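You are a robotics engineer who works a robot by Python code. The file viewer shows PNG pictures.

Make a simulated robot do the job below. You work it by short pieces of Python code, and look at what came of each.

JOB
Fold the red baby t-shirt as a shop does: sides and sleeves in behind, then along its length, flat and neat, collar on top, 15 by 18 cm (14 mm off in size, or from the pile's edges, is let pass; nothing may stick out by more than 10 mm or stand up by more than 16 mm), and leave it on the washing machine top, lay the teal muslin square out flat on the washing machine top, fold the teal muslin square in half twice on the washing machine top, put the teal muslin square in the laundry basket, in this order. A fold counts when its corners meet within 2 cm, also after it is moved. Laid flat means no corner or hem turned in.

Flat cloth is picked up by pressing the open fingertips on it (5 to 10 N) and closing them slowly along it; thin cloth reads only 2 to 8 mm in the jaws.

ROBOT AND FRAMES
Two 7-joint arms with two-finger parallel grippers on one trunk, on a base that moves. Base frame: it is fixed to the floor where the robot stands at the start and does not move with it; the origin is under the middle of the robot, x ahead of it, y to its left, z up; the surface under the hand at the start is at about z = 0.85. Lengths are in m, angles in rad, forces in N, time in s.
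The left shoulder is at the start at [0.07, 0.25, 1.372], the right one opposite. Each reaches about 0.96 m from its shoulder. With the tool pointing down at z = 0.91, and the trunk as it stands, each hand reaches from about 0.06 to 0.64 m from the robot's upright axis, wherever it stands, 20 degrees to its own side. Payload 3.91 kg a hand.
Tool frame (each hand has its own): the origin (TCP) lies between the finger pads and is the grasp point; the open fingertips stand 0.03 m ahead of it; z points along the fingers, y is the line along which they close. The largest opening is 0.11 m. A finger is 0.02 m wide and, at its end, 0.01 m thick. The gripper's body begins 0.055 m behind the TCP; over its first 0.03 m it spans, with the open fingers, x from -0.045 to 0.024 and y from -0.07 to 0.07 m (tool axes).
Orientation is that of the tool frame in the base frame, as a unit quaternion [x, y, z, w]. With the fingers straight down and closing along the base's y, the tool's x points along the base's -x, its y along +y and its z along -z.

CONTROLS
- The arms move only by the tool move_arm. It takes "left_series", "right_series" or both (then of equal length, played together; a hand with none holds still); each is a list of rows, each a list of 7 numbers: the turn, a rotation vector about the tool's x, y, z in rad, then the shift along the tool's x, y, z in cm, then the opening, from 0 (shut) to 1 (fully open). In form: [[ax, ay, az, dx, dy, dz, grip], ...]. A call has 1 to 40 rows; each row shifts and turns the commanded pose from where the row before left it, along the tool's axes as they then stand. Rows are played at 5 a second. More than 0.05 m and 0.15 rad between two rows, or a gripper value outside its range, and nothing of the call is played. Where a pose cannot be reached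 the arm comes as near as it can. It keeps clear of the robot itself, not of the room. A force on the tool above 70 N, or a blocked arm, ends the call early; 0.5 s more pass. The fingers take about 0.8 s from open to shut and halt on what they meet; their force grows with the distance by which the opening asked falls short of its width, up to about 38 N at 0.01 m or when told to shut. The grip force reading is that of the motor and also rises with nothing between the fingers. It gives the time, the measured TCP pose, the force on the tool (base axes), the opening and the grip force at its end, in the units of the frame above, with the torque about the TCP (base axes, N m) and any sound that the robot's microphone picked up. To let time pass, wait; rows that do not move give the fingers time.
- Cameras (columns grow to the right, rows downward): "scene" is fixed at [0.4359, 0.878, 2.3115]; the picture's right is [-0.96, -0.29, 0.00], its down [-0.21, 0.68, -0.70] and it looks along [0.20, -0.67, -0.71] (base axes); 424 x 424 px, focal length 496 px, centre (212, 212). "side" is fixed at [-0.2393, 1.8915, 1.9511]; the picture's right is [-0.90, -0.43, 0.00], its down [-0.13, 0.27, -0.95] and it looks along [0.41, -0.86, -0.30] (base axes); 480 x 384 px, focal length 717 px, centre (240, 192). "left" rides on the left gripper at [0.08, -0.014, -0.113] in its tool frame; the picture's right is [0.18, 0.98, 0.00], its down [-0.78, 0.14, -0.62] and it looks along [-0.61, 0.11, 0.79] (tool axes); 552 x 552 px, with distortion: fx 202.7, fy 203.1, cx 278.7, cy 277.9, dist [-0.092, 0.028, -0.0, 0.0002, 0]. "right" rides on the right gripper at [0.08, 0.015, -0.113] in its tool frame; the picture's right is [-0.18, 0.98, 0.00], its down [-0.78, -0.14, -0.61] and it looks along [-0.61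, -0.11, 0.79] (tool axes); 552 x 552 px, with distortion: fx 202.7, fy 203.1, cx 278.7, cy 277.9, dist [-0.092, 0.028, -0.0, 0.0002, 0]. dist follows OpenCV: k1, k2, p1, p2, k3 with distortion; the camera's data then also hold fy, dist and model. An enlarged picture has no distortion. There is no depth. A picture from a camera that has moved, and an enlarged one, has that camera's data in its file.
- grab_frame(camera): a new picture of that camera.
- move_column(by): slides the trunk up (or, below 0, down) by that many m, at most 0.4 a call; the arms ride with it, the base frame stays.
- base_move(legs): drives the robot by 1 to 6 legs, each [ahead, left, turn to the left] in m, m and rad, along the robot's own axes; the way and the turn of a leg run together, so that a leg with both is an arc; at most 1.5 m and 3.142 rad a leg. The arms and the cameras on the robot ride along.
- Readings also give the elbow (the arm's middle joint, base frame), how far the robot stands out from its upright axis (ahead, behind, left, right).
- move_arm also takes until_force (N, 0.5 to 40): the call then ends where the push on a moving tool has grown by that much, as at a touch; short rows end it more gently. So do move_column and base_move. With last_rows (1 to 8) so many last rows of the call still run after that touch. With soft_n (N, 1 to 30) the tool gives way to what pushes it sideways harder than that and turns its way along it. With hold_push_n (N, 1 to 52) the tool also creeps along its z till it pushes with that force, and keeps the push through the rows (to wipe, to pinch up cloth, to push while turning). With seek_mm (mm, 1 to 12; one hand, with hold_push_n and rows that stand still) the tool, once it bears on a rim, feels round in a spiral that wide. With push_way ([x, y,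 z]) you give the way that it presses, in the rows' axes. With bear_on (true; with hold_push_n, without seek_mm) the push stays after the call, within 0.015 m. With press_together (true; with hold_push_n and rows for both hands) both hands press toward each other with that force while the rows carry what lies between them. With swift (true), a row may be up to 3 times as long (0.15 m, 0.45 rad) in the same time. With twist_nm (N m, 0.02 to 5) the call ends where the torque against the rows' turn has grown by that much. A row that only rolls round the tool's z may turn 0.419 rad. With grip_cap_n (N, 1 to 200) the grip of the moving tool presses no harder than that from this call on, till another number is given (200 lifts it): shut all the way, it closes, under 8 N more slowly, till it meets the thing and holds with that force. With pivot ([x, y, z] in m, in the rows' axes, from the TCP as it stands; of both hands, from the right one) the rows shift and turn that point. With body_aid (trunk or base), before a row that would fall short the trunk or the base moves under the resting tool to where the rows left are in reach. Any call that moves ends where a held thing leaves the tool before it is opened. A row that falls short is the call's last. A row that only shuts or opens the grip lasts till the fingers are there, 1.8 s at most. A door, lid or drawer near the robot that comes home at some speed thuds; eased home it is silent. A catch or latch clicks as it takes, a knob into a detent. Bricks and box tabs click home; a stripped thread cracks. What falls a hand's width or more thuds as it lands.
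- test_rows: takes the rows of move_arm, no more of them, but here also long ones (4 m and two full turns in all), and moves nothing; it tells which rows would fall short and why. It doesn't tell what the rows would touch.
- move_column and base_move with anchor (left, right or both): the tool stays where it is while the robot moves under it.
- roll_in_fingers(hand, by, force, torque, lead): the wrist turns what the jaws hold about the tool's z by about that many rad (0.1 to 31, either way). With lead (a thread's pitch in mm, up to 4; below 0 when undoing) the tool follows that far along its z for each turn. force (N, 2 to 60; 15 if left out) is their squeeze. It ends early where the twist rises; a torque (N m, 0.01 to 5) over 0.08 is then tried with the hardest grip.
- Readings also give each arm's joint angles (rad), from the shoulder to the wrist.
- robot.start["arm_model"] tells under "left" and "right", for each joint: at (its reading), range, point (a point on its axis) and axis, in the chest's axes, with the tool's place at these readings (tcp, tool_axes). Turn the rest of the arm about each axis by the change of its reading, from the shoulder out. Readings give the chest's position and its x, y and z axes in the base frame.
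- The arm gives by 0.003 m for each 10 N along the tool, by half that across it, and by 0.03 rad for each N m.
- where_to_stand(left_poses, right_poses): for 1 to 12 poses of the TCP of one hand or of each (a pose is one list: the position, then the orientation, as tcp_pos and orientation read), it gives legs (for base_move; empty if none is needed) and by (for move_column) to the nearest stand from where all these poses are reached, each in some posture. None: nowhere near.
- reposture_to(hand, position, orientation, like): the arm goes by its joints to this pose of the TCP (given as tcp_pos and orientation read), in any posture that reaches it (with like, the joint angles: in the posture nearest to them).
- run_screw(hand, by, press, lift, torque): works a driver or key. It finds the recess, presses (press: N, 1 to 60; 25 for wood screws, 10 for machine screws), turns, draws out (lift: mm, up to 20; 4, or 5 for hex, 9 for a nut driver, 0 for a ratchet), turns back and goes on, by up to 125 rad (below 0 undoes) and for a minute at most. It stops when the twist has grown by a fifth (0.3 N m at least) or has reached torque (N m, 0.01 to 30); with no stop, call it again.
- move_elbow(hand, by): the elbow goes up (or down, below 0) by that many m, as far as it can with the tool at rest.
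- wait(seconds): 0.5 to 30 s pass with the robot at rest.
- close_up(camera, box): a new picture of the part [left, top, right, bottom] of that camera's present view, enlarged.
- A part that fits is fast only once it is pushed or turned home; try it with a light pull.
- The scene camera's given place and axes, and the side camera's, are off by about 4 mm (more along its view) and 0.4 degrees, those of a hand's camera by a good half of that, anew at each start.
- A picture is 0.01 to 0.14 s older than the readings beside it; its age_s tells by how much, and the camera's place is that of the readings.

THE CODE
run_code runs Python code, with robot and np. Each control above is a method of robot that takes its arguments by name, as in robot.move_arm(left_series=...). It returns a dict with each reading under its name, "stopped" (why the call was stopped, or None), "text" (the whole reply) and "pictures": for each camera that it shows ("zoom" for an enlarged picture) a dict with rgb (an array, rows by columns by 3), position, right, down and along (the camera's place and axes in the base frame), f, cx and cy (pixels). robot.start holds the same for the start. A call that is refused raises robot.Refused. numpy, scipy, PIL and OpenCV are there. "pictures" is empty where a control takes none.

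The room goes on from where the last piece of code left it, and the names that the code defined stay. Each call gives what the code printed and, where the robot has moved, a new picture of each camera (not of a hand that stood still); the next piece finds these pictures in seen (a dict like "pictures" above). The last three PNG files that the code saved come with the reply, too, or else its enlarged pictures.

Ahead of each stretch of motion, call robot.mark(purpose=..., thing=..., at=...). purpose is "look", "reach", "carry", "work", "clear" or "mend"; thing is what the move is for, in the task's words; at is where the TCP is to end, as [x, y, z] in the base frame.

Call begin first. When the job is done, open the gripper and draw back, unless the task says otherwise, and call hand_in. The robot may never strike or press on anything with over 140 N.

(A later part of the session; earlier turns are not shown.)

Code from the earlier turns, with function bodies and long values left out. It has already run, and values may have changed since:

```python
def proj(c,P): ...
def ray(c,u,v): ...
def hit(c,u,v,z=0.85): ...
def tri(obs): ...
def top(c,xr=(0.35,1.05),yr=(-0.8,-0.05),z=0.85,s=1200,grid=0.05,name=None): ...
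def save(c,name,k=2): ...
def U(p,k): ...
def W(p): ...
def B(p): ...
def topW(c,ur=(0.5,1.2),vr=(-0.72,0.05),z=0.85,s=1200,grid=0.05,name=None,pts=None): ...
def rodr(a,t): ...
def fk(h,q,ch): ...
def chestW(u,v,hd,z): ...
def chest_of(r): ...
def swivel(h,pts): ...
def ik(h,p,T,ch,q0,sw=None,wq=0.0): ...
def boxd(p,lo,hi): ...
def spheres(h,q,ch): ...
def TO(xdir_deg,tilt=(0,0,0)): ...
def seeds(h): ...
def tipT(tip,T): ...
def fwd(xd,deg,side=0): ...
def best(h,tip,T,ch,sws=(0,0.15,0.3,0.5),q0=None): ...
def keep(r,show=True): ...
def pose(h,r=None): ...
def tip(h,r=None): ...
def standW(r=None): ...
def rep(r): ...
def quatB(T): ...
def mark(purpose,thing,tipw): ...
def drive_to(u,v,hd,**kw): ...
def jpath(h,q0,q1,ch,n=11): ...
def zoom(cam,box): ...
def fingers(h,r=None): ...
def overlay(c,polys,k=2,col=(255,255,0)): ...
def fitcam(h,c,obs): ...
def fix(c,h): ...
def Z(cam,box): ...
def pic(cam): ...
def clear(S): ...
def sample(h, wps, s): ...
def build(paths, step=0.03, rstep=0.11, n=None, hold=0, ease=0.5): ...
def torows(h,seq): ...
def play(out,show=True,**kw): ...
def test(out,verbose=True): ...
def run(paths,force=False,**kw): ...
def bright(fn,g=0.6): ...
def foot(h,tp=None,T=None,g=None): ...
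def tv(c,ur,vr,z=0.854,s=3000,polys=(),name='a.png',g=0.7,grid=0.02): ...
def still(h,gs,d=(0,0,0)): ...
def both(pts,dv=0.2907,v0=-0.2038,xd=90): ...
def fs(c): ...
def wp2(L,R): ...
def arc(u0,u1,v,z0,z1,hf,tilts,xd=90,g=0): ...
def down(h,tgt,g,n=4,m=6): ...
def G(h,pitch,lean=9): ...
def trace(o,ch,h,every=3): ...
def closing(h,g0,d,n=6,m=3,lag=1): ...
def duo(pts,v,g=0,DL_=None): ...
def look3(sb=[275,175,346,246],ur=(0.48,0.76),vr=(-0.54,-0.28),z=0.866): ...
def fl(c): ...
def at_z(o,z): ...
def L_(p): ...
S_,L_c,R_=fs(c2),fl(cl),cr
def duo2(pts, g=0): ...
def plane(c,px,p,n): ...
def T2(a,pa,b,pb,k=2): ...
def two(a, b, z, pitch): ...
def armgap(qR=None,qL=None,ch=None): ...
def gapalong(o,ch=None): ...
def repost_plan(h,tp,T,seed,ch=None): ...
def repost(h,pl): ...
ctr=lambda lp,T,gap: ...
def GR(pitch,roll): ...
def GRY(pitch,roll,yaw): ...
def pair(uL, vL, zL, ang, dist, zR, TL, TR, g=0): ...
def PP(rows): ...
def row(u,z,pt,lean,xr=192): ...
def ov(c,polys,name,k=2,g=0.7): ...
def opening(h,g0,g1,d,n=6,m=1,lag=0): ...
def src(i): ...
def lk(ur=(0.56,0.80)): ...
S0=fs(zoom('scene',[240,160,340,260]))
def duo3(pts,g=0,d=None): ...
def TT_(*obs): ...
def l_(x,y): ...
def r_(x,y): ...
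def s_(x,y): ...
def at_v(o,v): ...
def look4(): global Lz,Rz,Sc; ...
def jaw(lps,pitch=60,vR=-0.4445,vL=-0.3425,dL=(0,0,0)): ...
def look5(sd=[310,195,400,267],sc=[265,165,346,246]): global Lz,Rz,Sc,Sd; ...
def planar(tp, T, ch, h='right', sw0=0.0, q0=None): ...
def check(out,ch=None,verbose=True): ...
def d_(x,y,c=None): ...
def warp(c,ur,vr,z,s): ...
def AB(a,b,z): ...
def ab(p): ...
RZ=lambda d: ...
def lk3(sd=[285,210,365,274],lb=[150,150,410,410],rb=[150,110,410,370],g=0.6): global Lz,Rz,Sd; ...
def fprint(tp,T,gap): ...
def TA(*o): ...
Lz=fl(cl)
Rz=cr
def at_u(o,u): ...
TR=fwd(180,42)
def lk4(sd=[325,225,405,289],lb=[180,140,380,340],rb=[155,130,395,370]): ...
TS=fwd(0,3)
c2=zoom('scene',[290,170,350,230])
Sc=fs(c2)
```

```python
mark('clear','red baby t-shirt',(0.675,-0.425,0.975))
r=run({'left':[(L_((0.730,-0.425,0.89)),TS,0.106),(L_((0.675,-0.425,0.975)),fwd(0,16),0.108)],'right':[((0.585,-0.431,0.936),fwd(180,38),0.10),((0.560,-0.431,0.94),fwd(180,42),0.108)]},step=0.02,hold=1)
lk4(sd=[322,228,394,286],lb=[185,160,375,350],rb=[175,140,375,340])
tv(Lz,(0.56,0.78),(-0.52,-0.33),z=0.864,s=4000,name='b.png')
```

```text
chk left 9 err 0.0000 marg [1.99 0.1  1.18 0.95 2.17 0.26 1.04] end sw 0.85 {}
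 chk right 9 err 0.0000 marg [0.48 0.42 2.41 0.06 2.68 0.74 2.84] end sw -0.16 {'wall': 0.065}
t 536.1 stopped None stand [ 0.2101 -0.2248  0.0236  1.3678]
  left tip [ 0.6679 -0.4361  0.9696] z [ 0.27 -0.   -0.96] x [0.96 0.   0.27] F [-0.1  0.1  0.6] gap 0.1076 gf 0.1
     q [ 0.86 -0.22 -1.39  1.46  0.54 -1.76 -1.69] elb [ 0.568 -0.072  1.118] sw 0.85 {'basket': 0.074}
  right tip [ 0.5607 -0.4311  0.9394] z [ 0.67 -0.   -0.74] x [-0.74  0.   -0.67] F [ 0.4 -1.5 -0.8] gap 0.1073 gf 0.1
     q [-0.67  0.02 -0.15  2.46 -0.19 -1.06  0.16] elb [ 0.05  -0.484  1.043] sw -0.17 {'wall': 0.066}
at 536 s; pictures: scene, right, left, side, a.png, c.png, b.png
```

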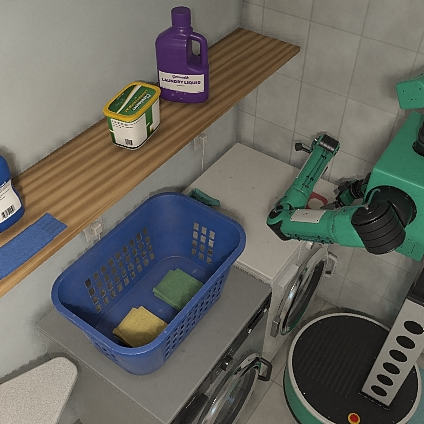

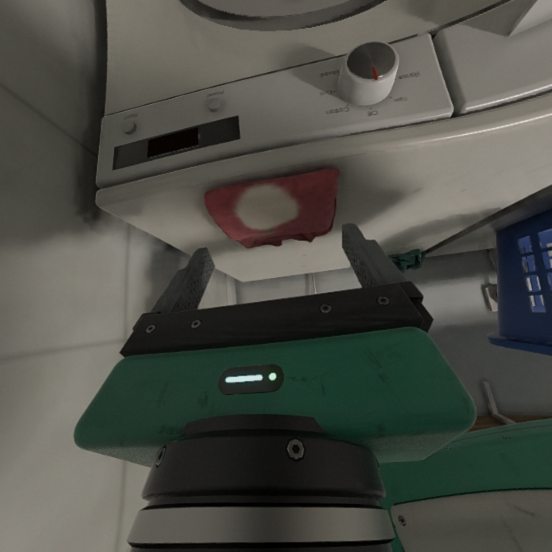

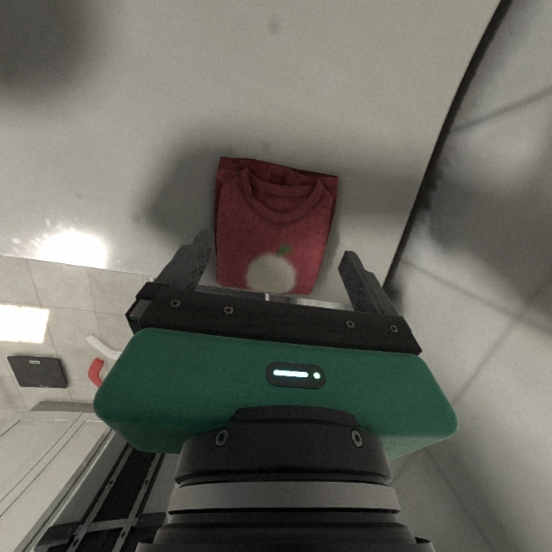

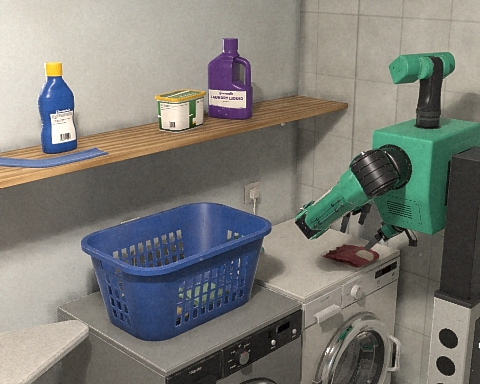

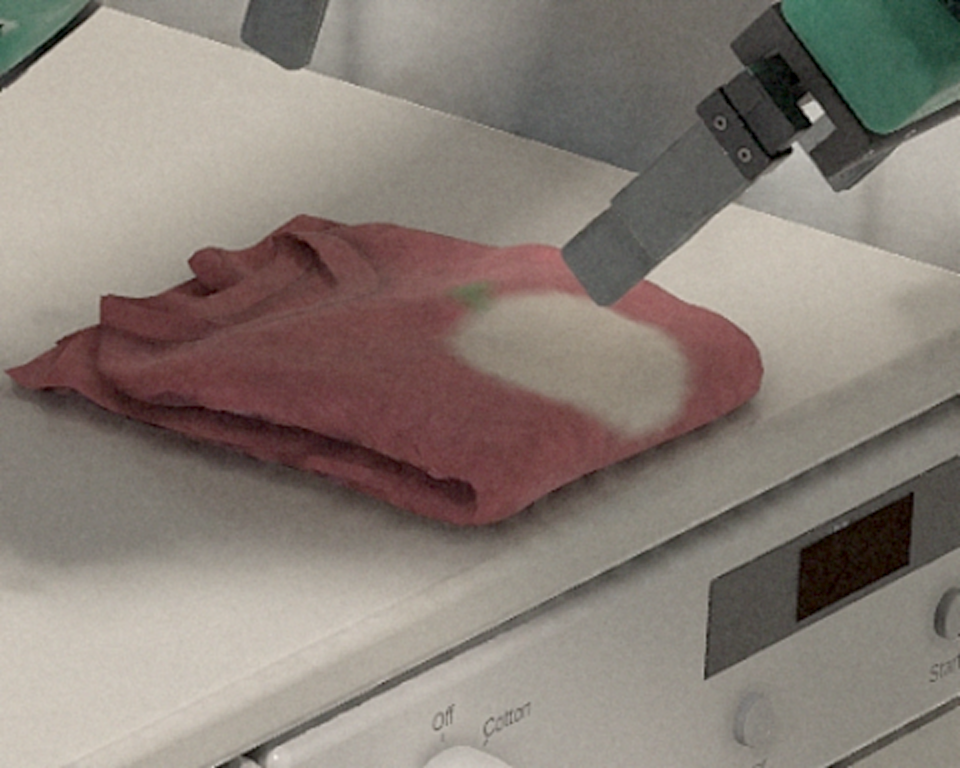

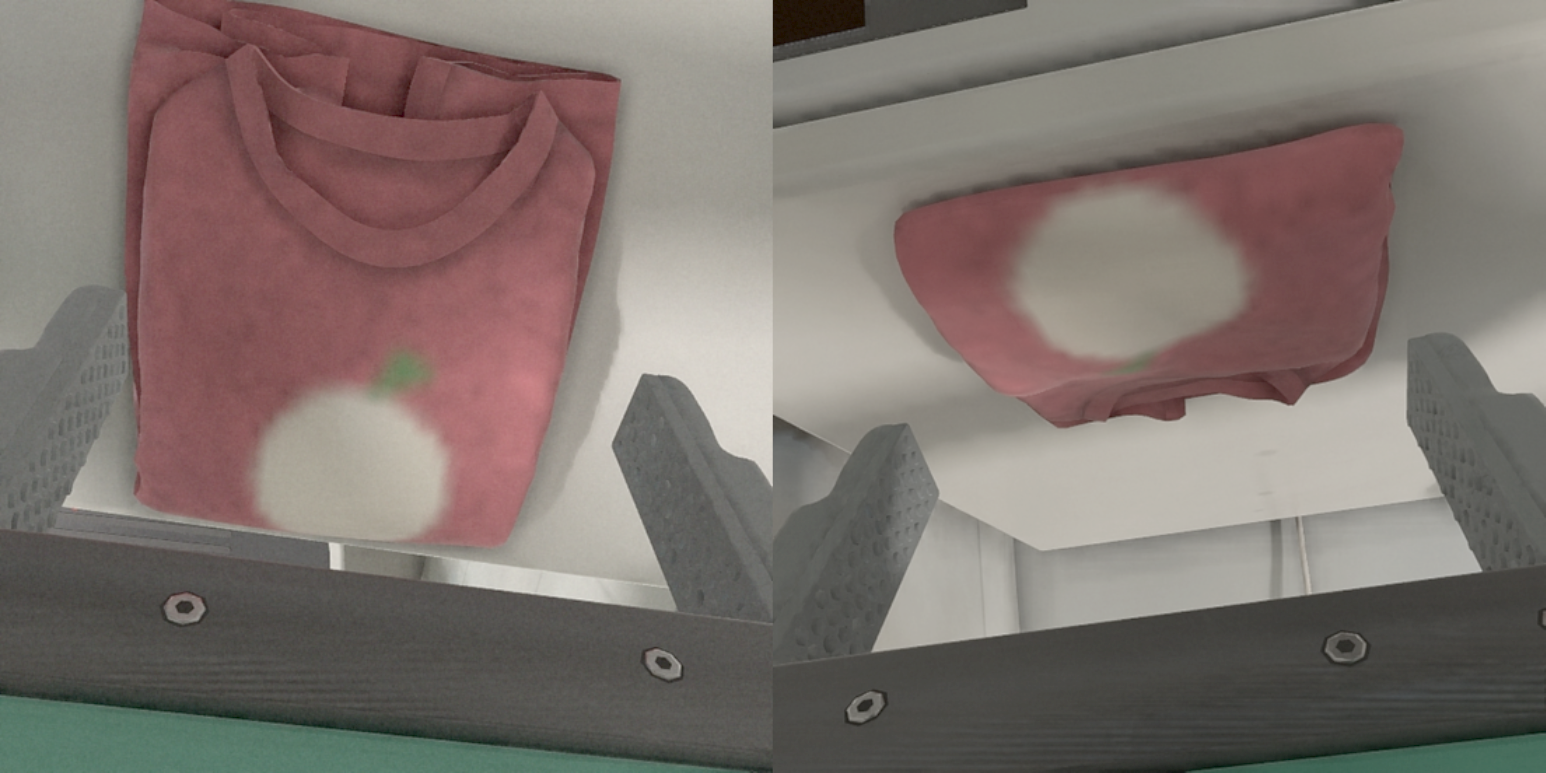

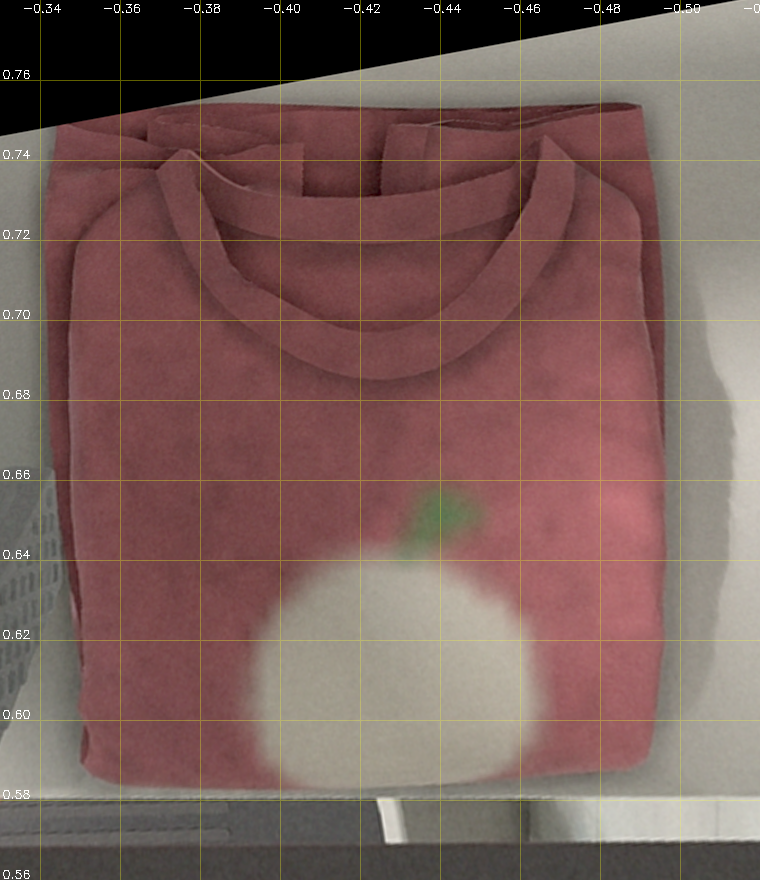

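```python
mark('work','red baby t-shirt',(0.604,-0.431,0.875))
TR=fwd(180,34)
r=run({'left':[(L_((0.724,-0.421,0.90)),TS,0.106),(L_((0.726,-0.421,0.8625)),TS,0.106)],'right':[((0.598,-0.431,0.915),TR,0.07),((0.604,-0.431,0.876),TR,0.064)]},step=0.012,hold=3)
lk4(sd=[322,228,394,286],lb=[180,150,380,350],rb=[175,140,375,340])
```

```text
chk left 16 err 0.0000 marg [1.97 0.11 1.19 0.95 2.17 0.27 1.04] end sw 0.81 {}
 chk right 16 err 0.0000 marg [0.51 0.42 2.42 0.06 2.68 0.72 2.84] end sw -0.07 {'wall': 0.066}
t 539.3 stopped None stand [ 0.2101 -0.2248  0.0236  1.3678]
  left tip [ 0.7173 -0.4318  0.8584] z [ 0.05  0.   -1.  ] x [ 1.   -0.    0.05] F [0.2 0.8 1.2] gap 0.1067 gf 0.0
     q [ 0.82 -0.28 -1.33  1.    0.68 -1.5  -1.95] elb [ 0.555 -0.094  1.113] sw 0.82 {'top': 0.08}
  right tip [ 0.6037 -0.4309  0.8764] z [ 0.56  0.   -0.83] x [-0.83 -0.   -0.56] F [ 0.4 -0.9  0. ] gap 0.0632 gf 0.0
     q [-0.48  0.02 -0.13  2.26 -0.13 -1.18  0.14] elb [ 0.116 -0.48   1.005] sw -0.08 {'wall': 0.069}
at 539 s; pictures: scene, right, left, side, a.png, c.png
```

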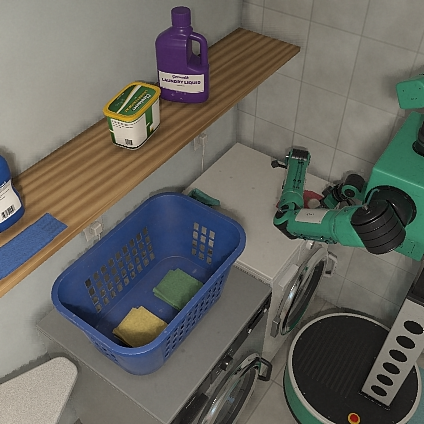

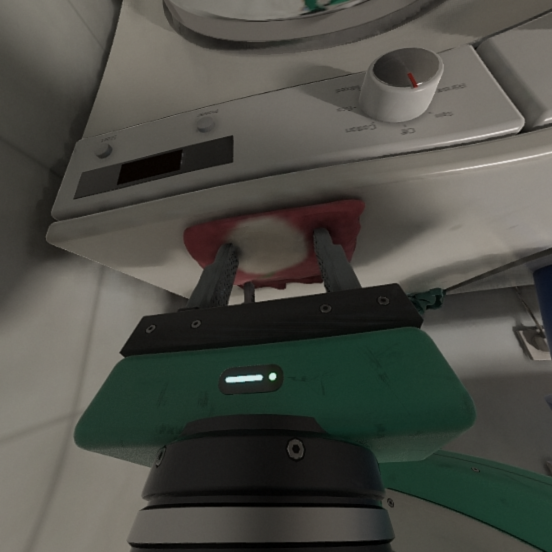

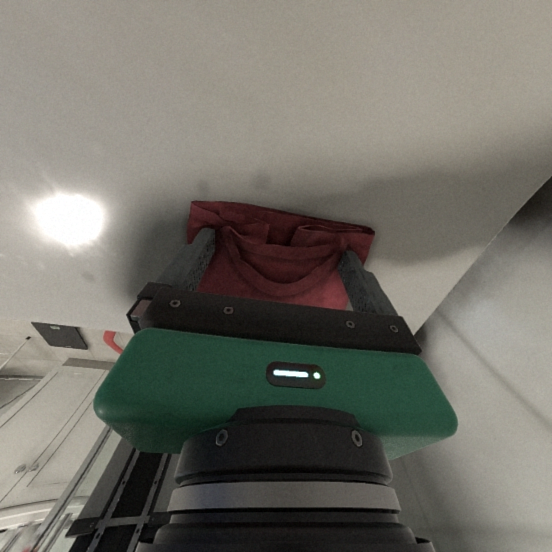

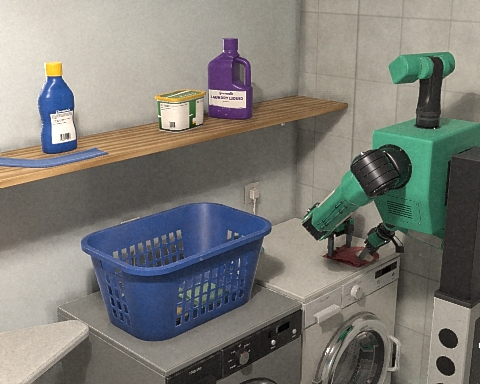

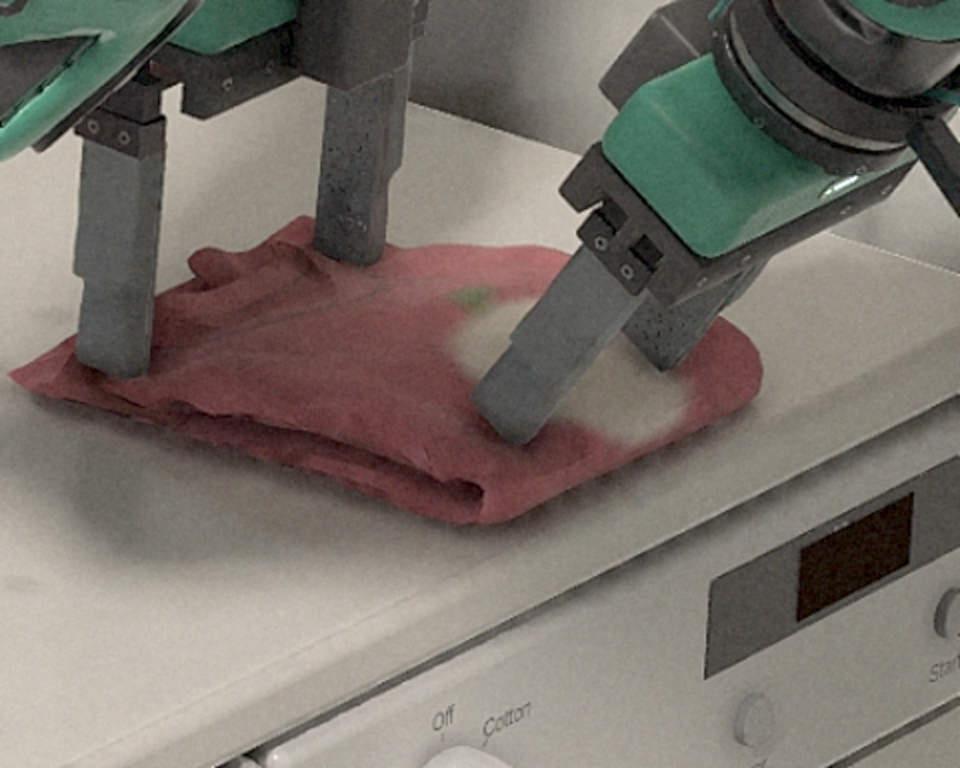

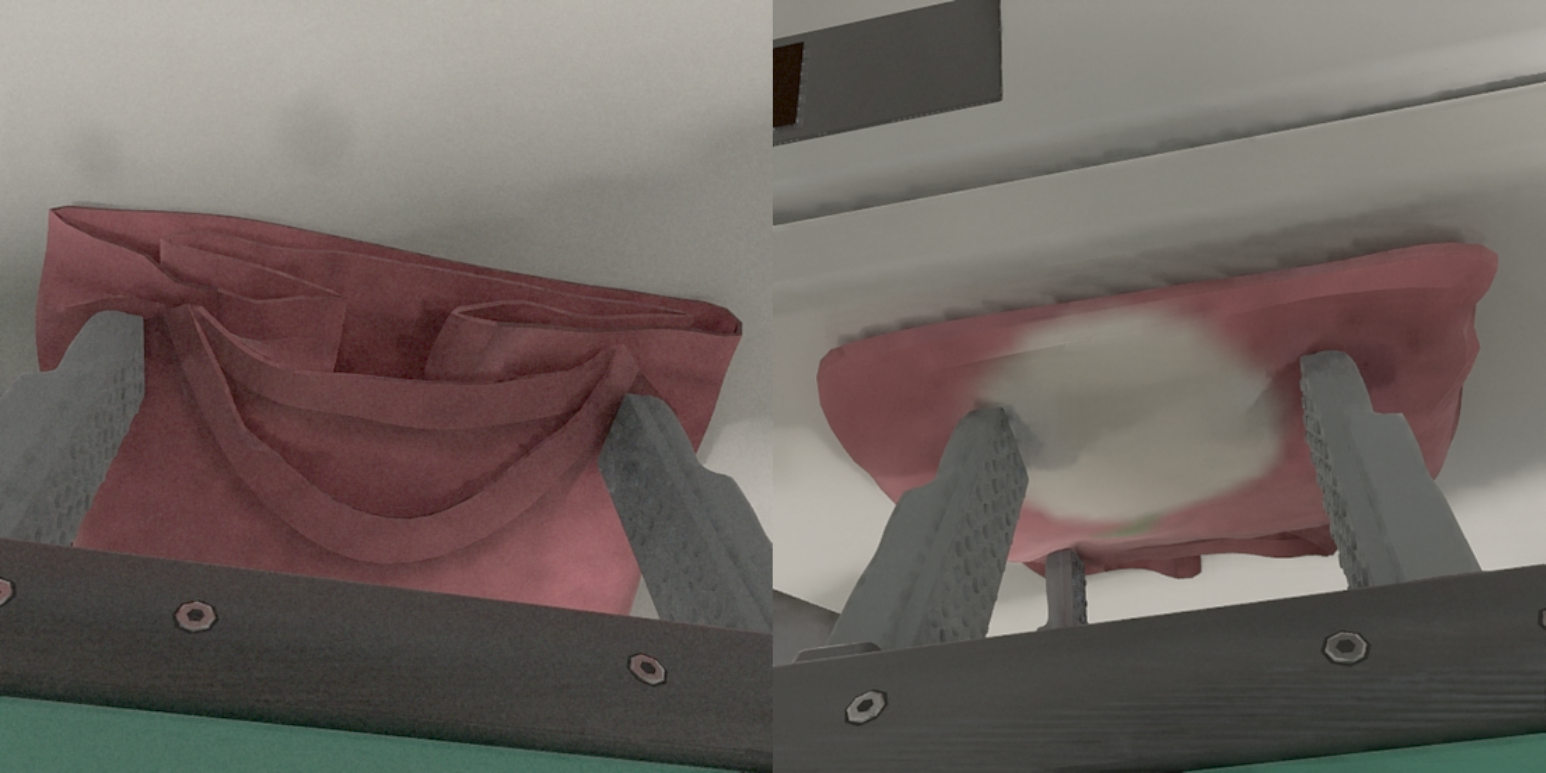

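```python
r=run({'left':[(L_((0.726,-0.421,0.8598)),TS,0.106),(L_((0.740,-0.421,0.8598)),TS,0.106)],'right':[((0.604,-0.431,0.8735),TR,0.064),((0.604,-0.431,0.8725),TR,0.064)]},step=0.0025,hold=2)
lk4(sd=[322,228,394,286],lb=[180,150,380,350],rb=[175,140,375,340])
```

```text
chk left 11 err 0.0000 marg [1.97 0.1  1.24 0.89 2.18 0.51 1.01] end sw 0.82 {}
 chk right 11 err 0.0000 marg [0.67 0.42 2.44 0.27 2.74 0.82 2.86] end sw -0.07 {'wall': 0.069}
t 541.6 stopped None stand [ 0.2101 -0.2248  0.0236  1.3678]
  left tip [ 0.7307 -0.433   0.8561] z [ 0.05 -0.   -1.  ] x [ 1.   -0.    0.05] F [-2.7  1.1  5.5] gap 0.1067 gf 0.0
     q [ 0.83 -0.3  -1.32  0.95  0.69 -1.48 -1.98] elb [ 0.557 -0.1    1.118] sw 0.82 {'top': 0.077}
  right tip [ 0.6037 -0.4311  0.8726] z [ 0.56  0.   -0.83] x [-0.83 -0.   -0.56] F [ 0.8 -1.   0.9] gap 0.0632 gf 0.1
     q [-0.48  0.02 -0.12  2.25 -0.12 -1.18  0.14] elb [ 0.116 -0.48   1.005] sw -0.07 {'wall': 0.069}
at 543 s; pictures: scene, right, left, side, a.png, c.png
```

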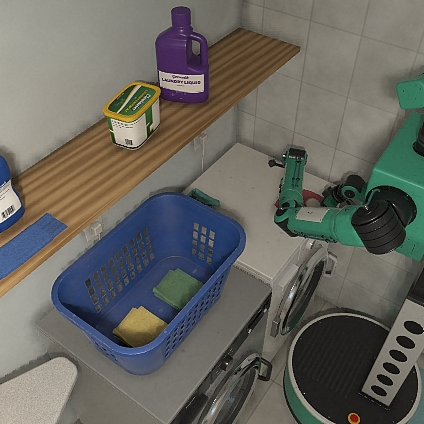

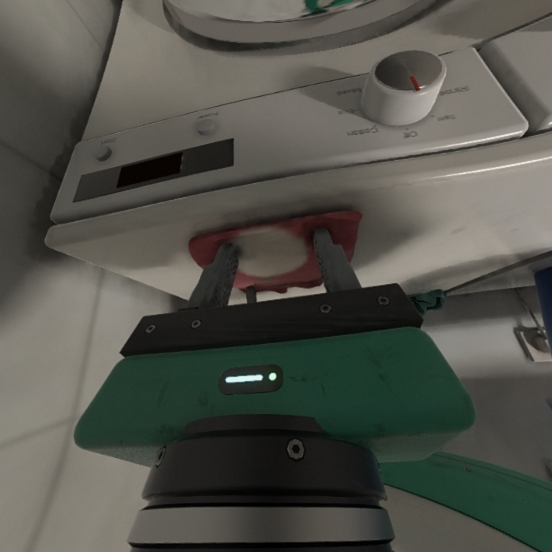

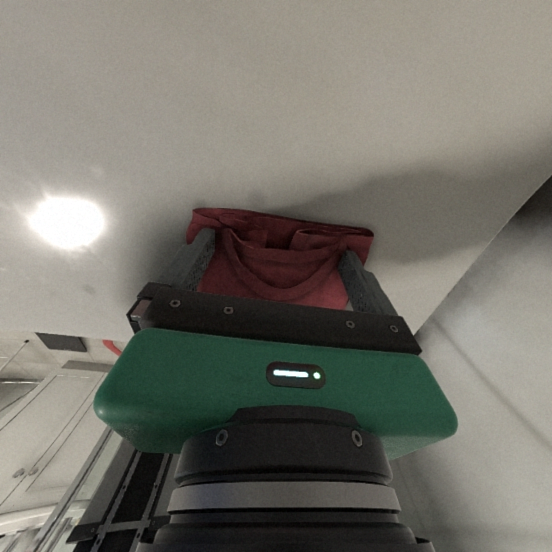

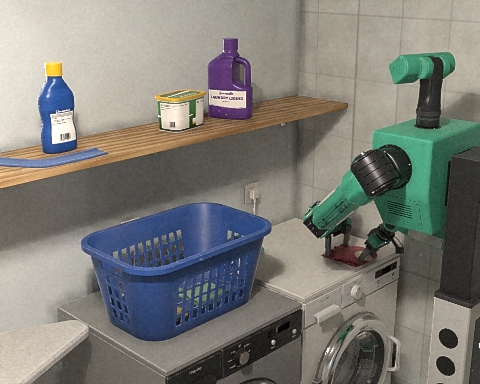

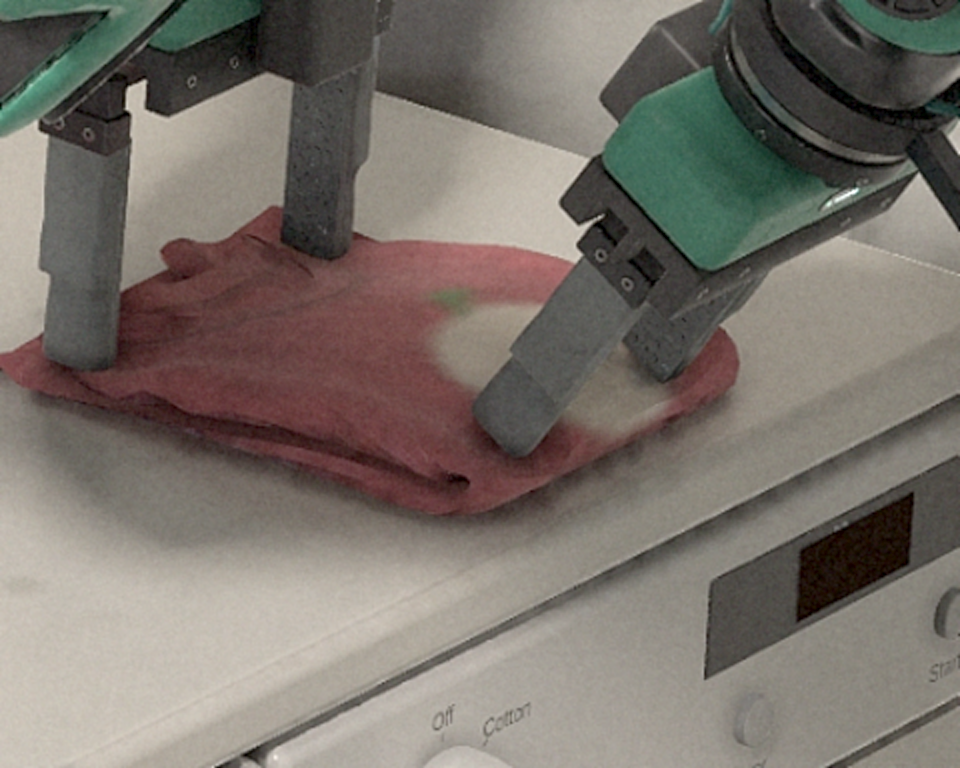

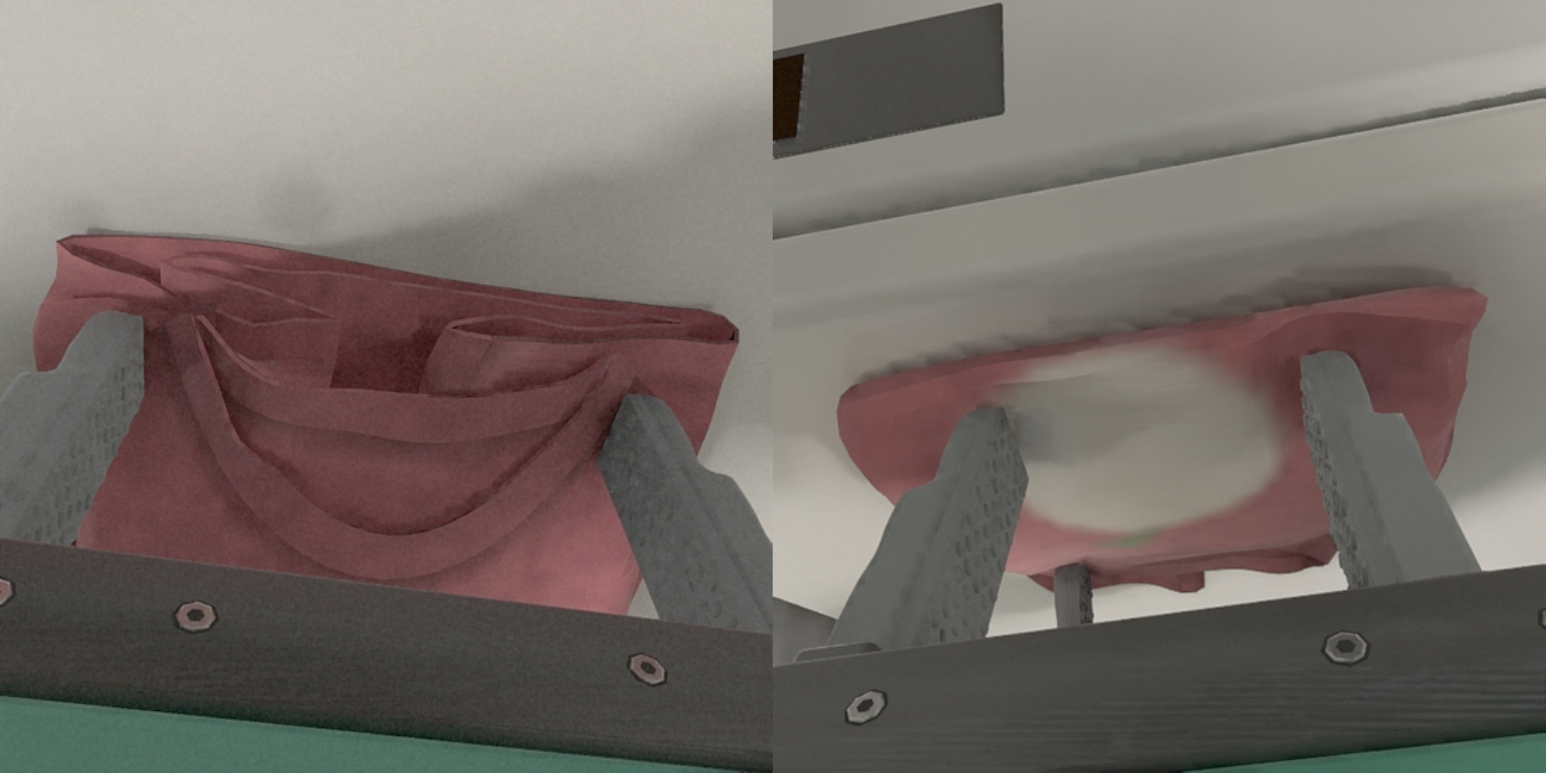

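```python
mark('work','red baby t-shirt',(0.80,-0.421,0.861))
r=run({'left':[(L_((0.756,-0.421,0.8600)),TS,0.106)],'right':[((0.604,-0.431,0.8708),TR,0.064)]},step=0.003)
if r is not None and r['stopped'] is None:
    r=run({'left':[(L_((0.776,-0.421,0.8608)),fwd(0,5),0.106),(L_((0.800,-0.421,0.8615)),fwd(0,8),0.106)],'right':[((0.600,-0.431,0.895),TR,0.08),((0.605,-0.431,0.93),TR,0.098)]},step=0.009)
if r is not None and r['stopped'] is None:
    mark('clear','red baby t-shirt',(0.735,-0.421,0.975))
    r=run({'left':[(L_((0.800,-0.421,0.89)),fwd(0,9),0.106),(L_((0.730,-0.421,0.975)),fwd(0,14),0.108)]},step=0.02,hold=1)
lk4(sd=[310,225,382,283],lb=[185,140,375,330],rb=[175,140,375,340])
tv(Lz,(0.63,0.85),(-0.52,-0.33),z=0.866,s=4000,name='b.png')
```

```text
chk left 7 err 0.0000 marg [1.99 0.07 1.25 0.81 2.16 0.54 0.97] end sw 0.83 {}
 chk right 7 err 0.0000 marg [0.68 0.42 2.44 0.27 2.74 0.83 2.86] end sw -0.07 {'wall': 0.068}
t 545.5 stopped None stand [ 0.2101 -0.2248  0.0236  1.3684]
  left tip [ 0.7487 -0.4317  0.8558] z [ 0.05 -0.   -1.  ] x [1.   0.   0.05] F [-2.1  0.5  6.4] gap 0.1067 gf 0.1
     q [ 0.87 -0.31 -1.33  0.88  0.72 -1.44 -2.01] elb [ 0.564 -0.106  1.13 ] sw 0.86 {'top': 0.076}
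  right tip [ 0.6042 -0.4311  0.8707] z [ 0.56 -0.   -0.83] x [-0.83  0.01 -0.56] F [ 0.1 -0.8 -0.7] gap 0.0632 gf 0.1
     q [-0.49  0.02 -0.12  2.24 -0.13 -1.16  0.15] elb [ 0.114 -0.479  1.006] sw -0.08 {'wall': 0.071, 'top': 0.079}
 chk left 9 err 0.0000 marg [2.03 0.04 1.23 0.69 2.14 0.58 0.93] end sw 0.90 {}
 chk right 9 err 0.0000 marg [0.67 0.41 2.44 0.14 2.74 0.66 2.85] end sw -0.07 {'wall': 0.07}
t 547.6 stopped None stand [ 0.2101 -0.2248  0.0236  1.3681]
  left tip [ 0.792  -0.432   0.8565] z [ 0.14  0.   -0.99] x [ 0.99 -0.    0.14] F [-2.   0.3  6.3] gap 0.1067 gf 0.0
     q [ 0.97 -0.35 -1.46  0.75  0.82 -1.31 -2.01] elb [ 0.581 -0.119  1.161] sw 1.06 {'top': 0.076}
  right tip [ 0.6054 -0.4311  0.9298] z [ 0.56  0.   -0.83] x [-0.83 -0.01 -0.56] F [ 0.3 -1.1 -0.5] gap 0.0963 gf 0.0
     q [-0.44  0.01 -0.13  2.38 -0.12 -1.35  0.12] elb [ 0.131 -0.478  0.998] sw -0.07 {'wall': 0.072}
 chk left 10 err 0.0000 marg [1.93 0.06 1.1  0.73 2.04 0.41 0.99] end sw 1.08 {'basket': 0.056}
t 549.9 stopped None stand [ 0.2101 -0.2248  0.0236  1.368 ]
  left tip [ 0.7223 -0.4314  0.9676] z [ 0.24  0.   -0.97] x [0.97 0.01 0.24] F [-0.5  0.2  0. ] gap 0.1067 gf 0.1
     q [ 1.02 -0.21 -1.46  1.32  0.75 -1.61 -1.7 ] elb [ 0.605 -0.066  1.169] sw 1.07 {'basket': 0.055}
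  right tip [ 0.6052 -0.4313  0.9294] z [ 0.56  0.   -0.83] x [-0.83 -0.01 -0.56] F [-0.1 -1.  -0.5] gap 0.0963 gf 0.0
     q [-0.44  0.01 -0.13  2.38 -0.12 -1.35  0.12] elb [ 0.131 -0.478  0.999] sw -0.07 {'wall': 0.072}
at 550 s; pictures: scene, right, left, side, a.png, c.png, b.png
```

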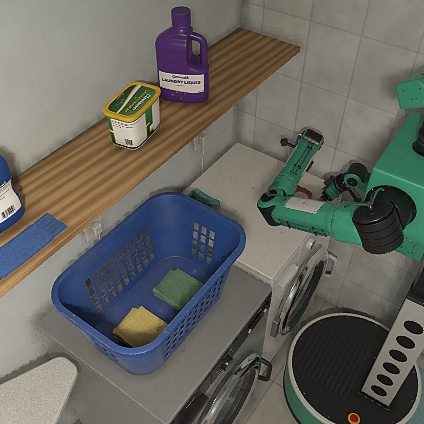

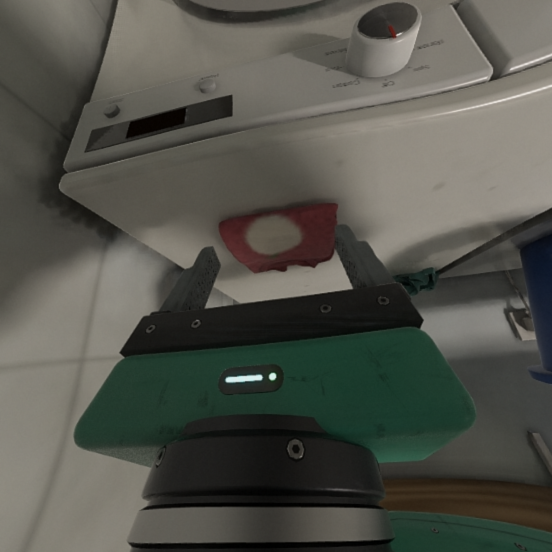

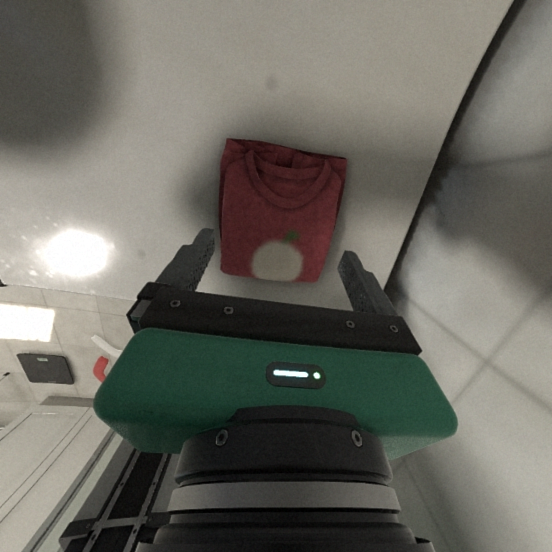

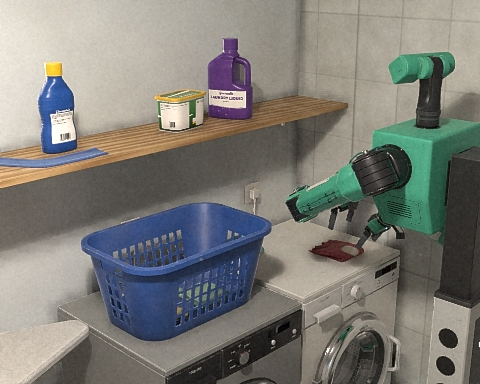

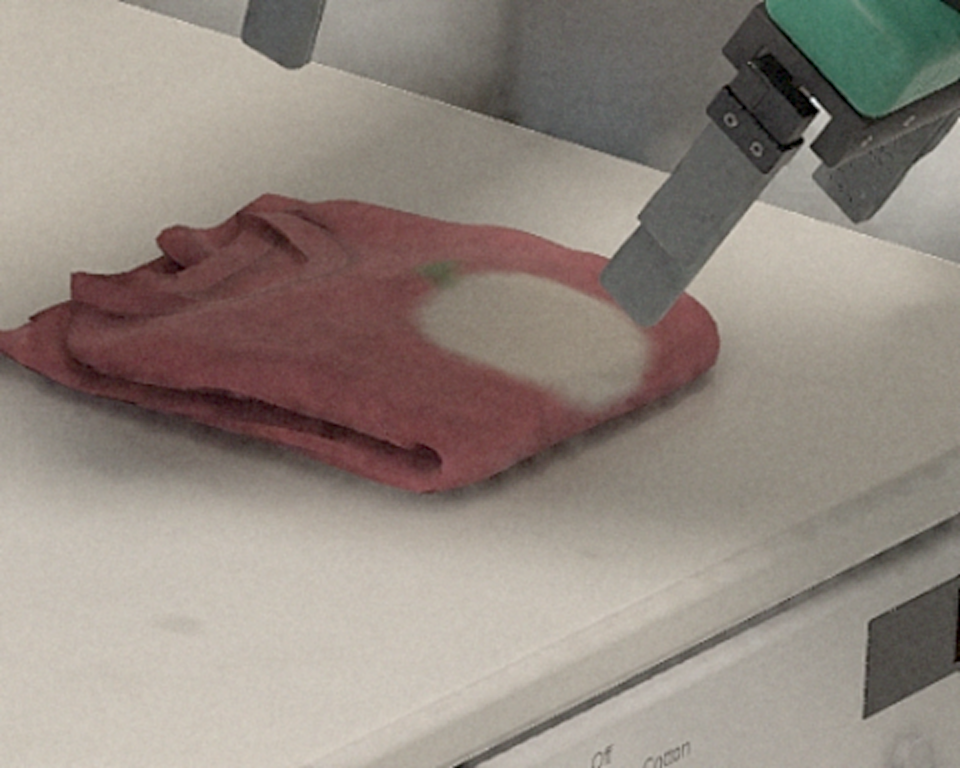

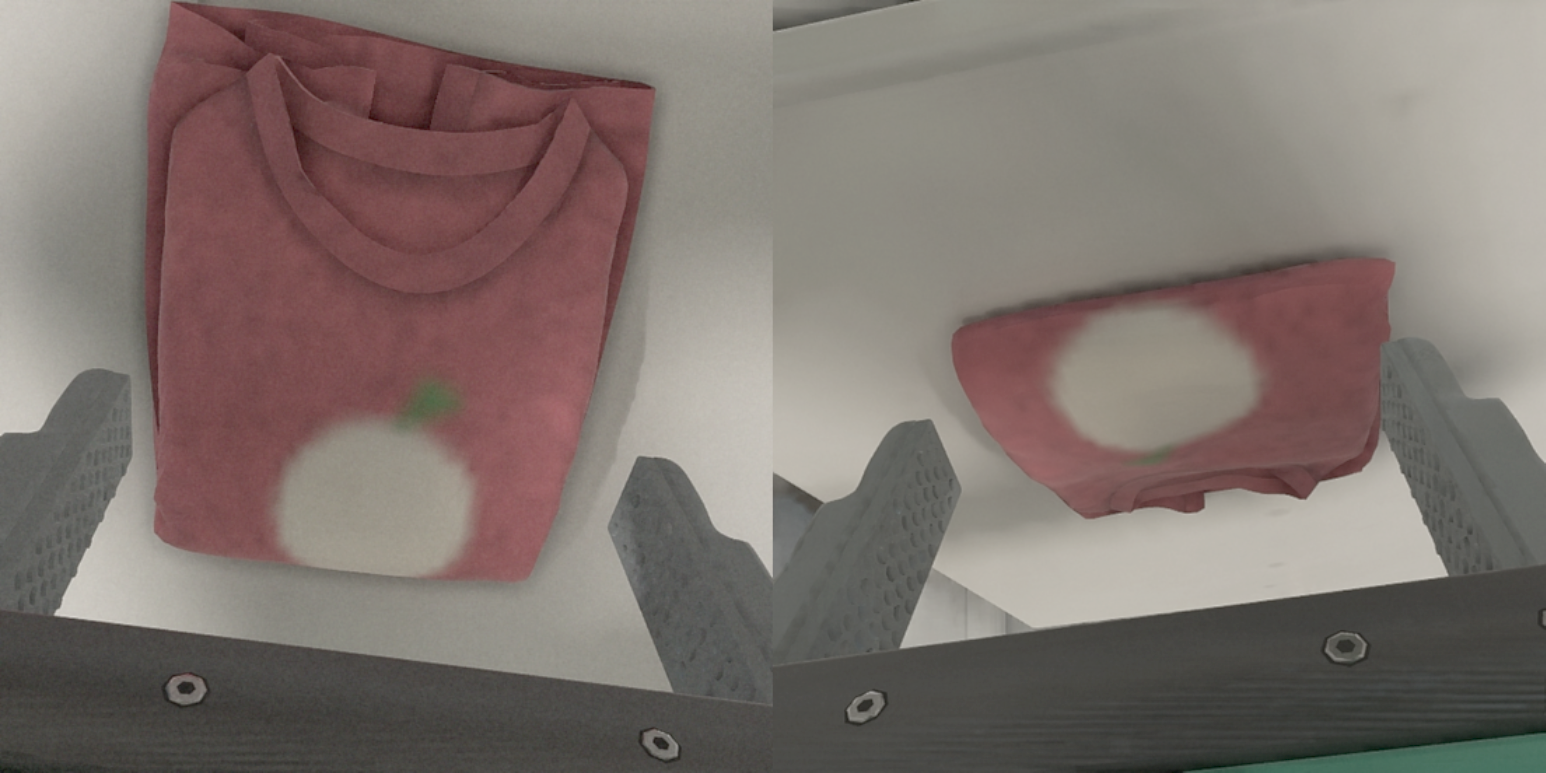

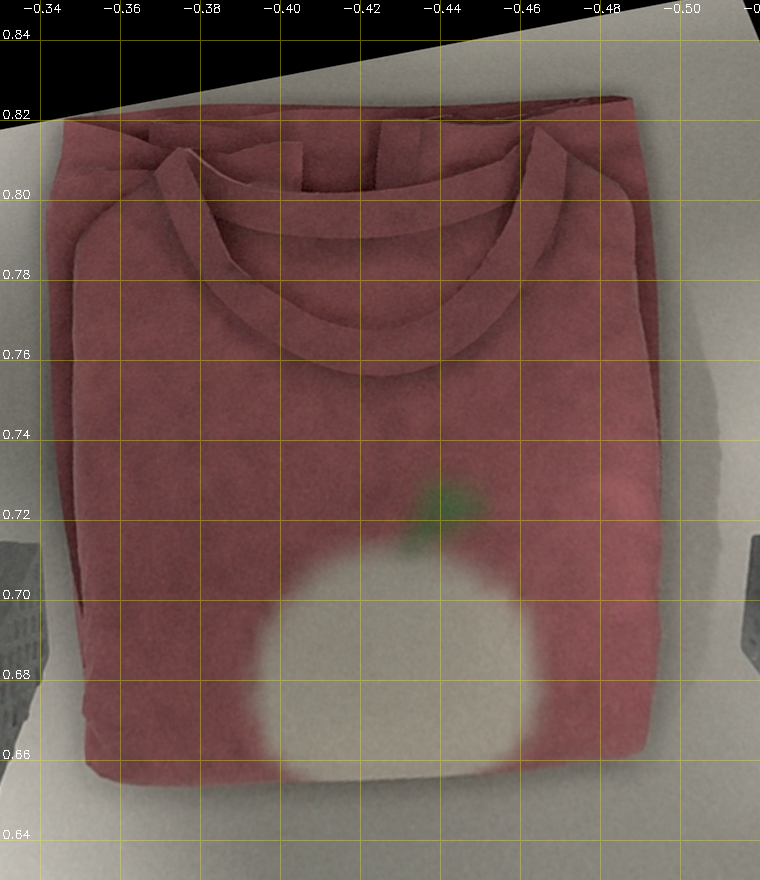

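```python
tv(fs(S0) if 'fixed' not in S0 else S0,(0.50,0.95),(-0.50,-0.15),z=0.860,s=2200,name='a.png')
tv(S_,(0.50,0.80),(-0.52,-0.26),z=0.864,s=3000,name='b.png')
print(S0['position'],fs(S0)['position'],S_['position'],Sc['position'])
c=Z('left',[215,130,355,290]);save(c,'c.png',2);bright('c.png',0.55)
```

```text
[0.4292 0.9015 2.3115] [0.4224 0.9249 2.3115] [0.4292 0.9015 2.3115] [0.4292 0.9015 2.3115]
at 550 s; pictures: a.png, b.png, c.png
```

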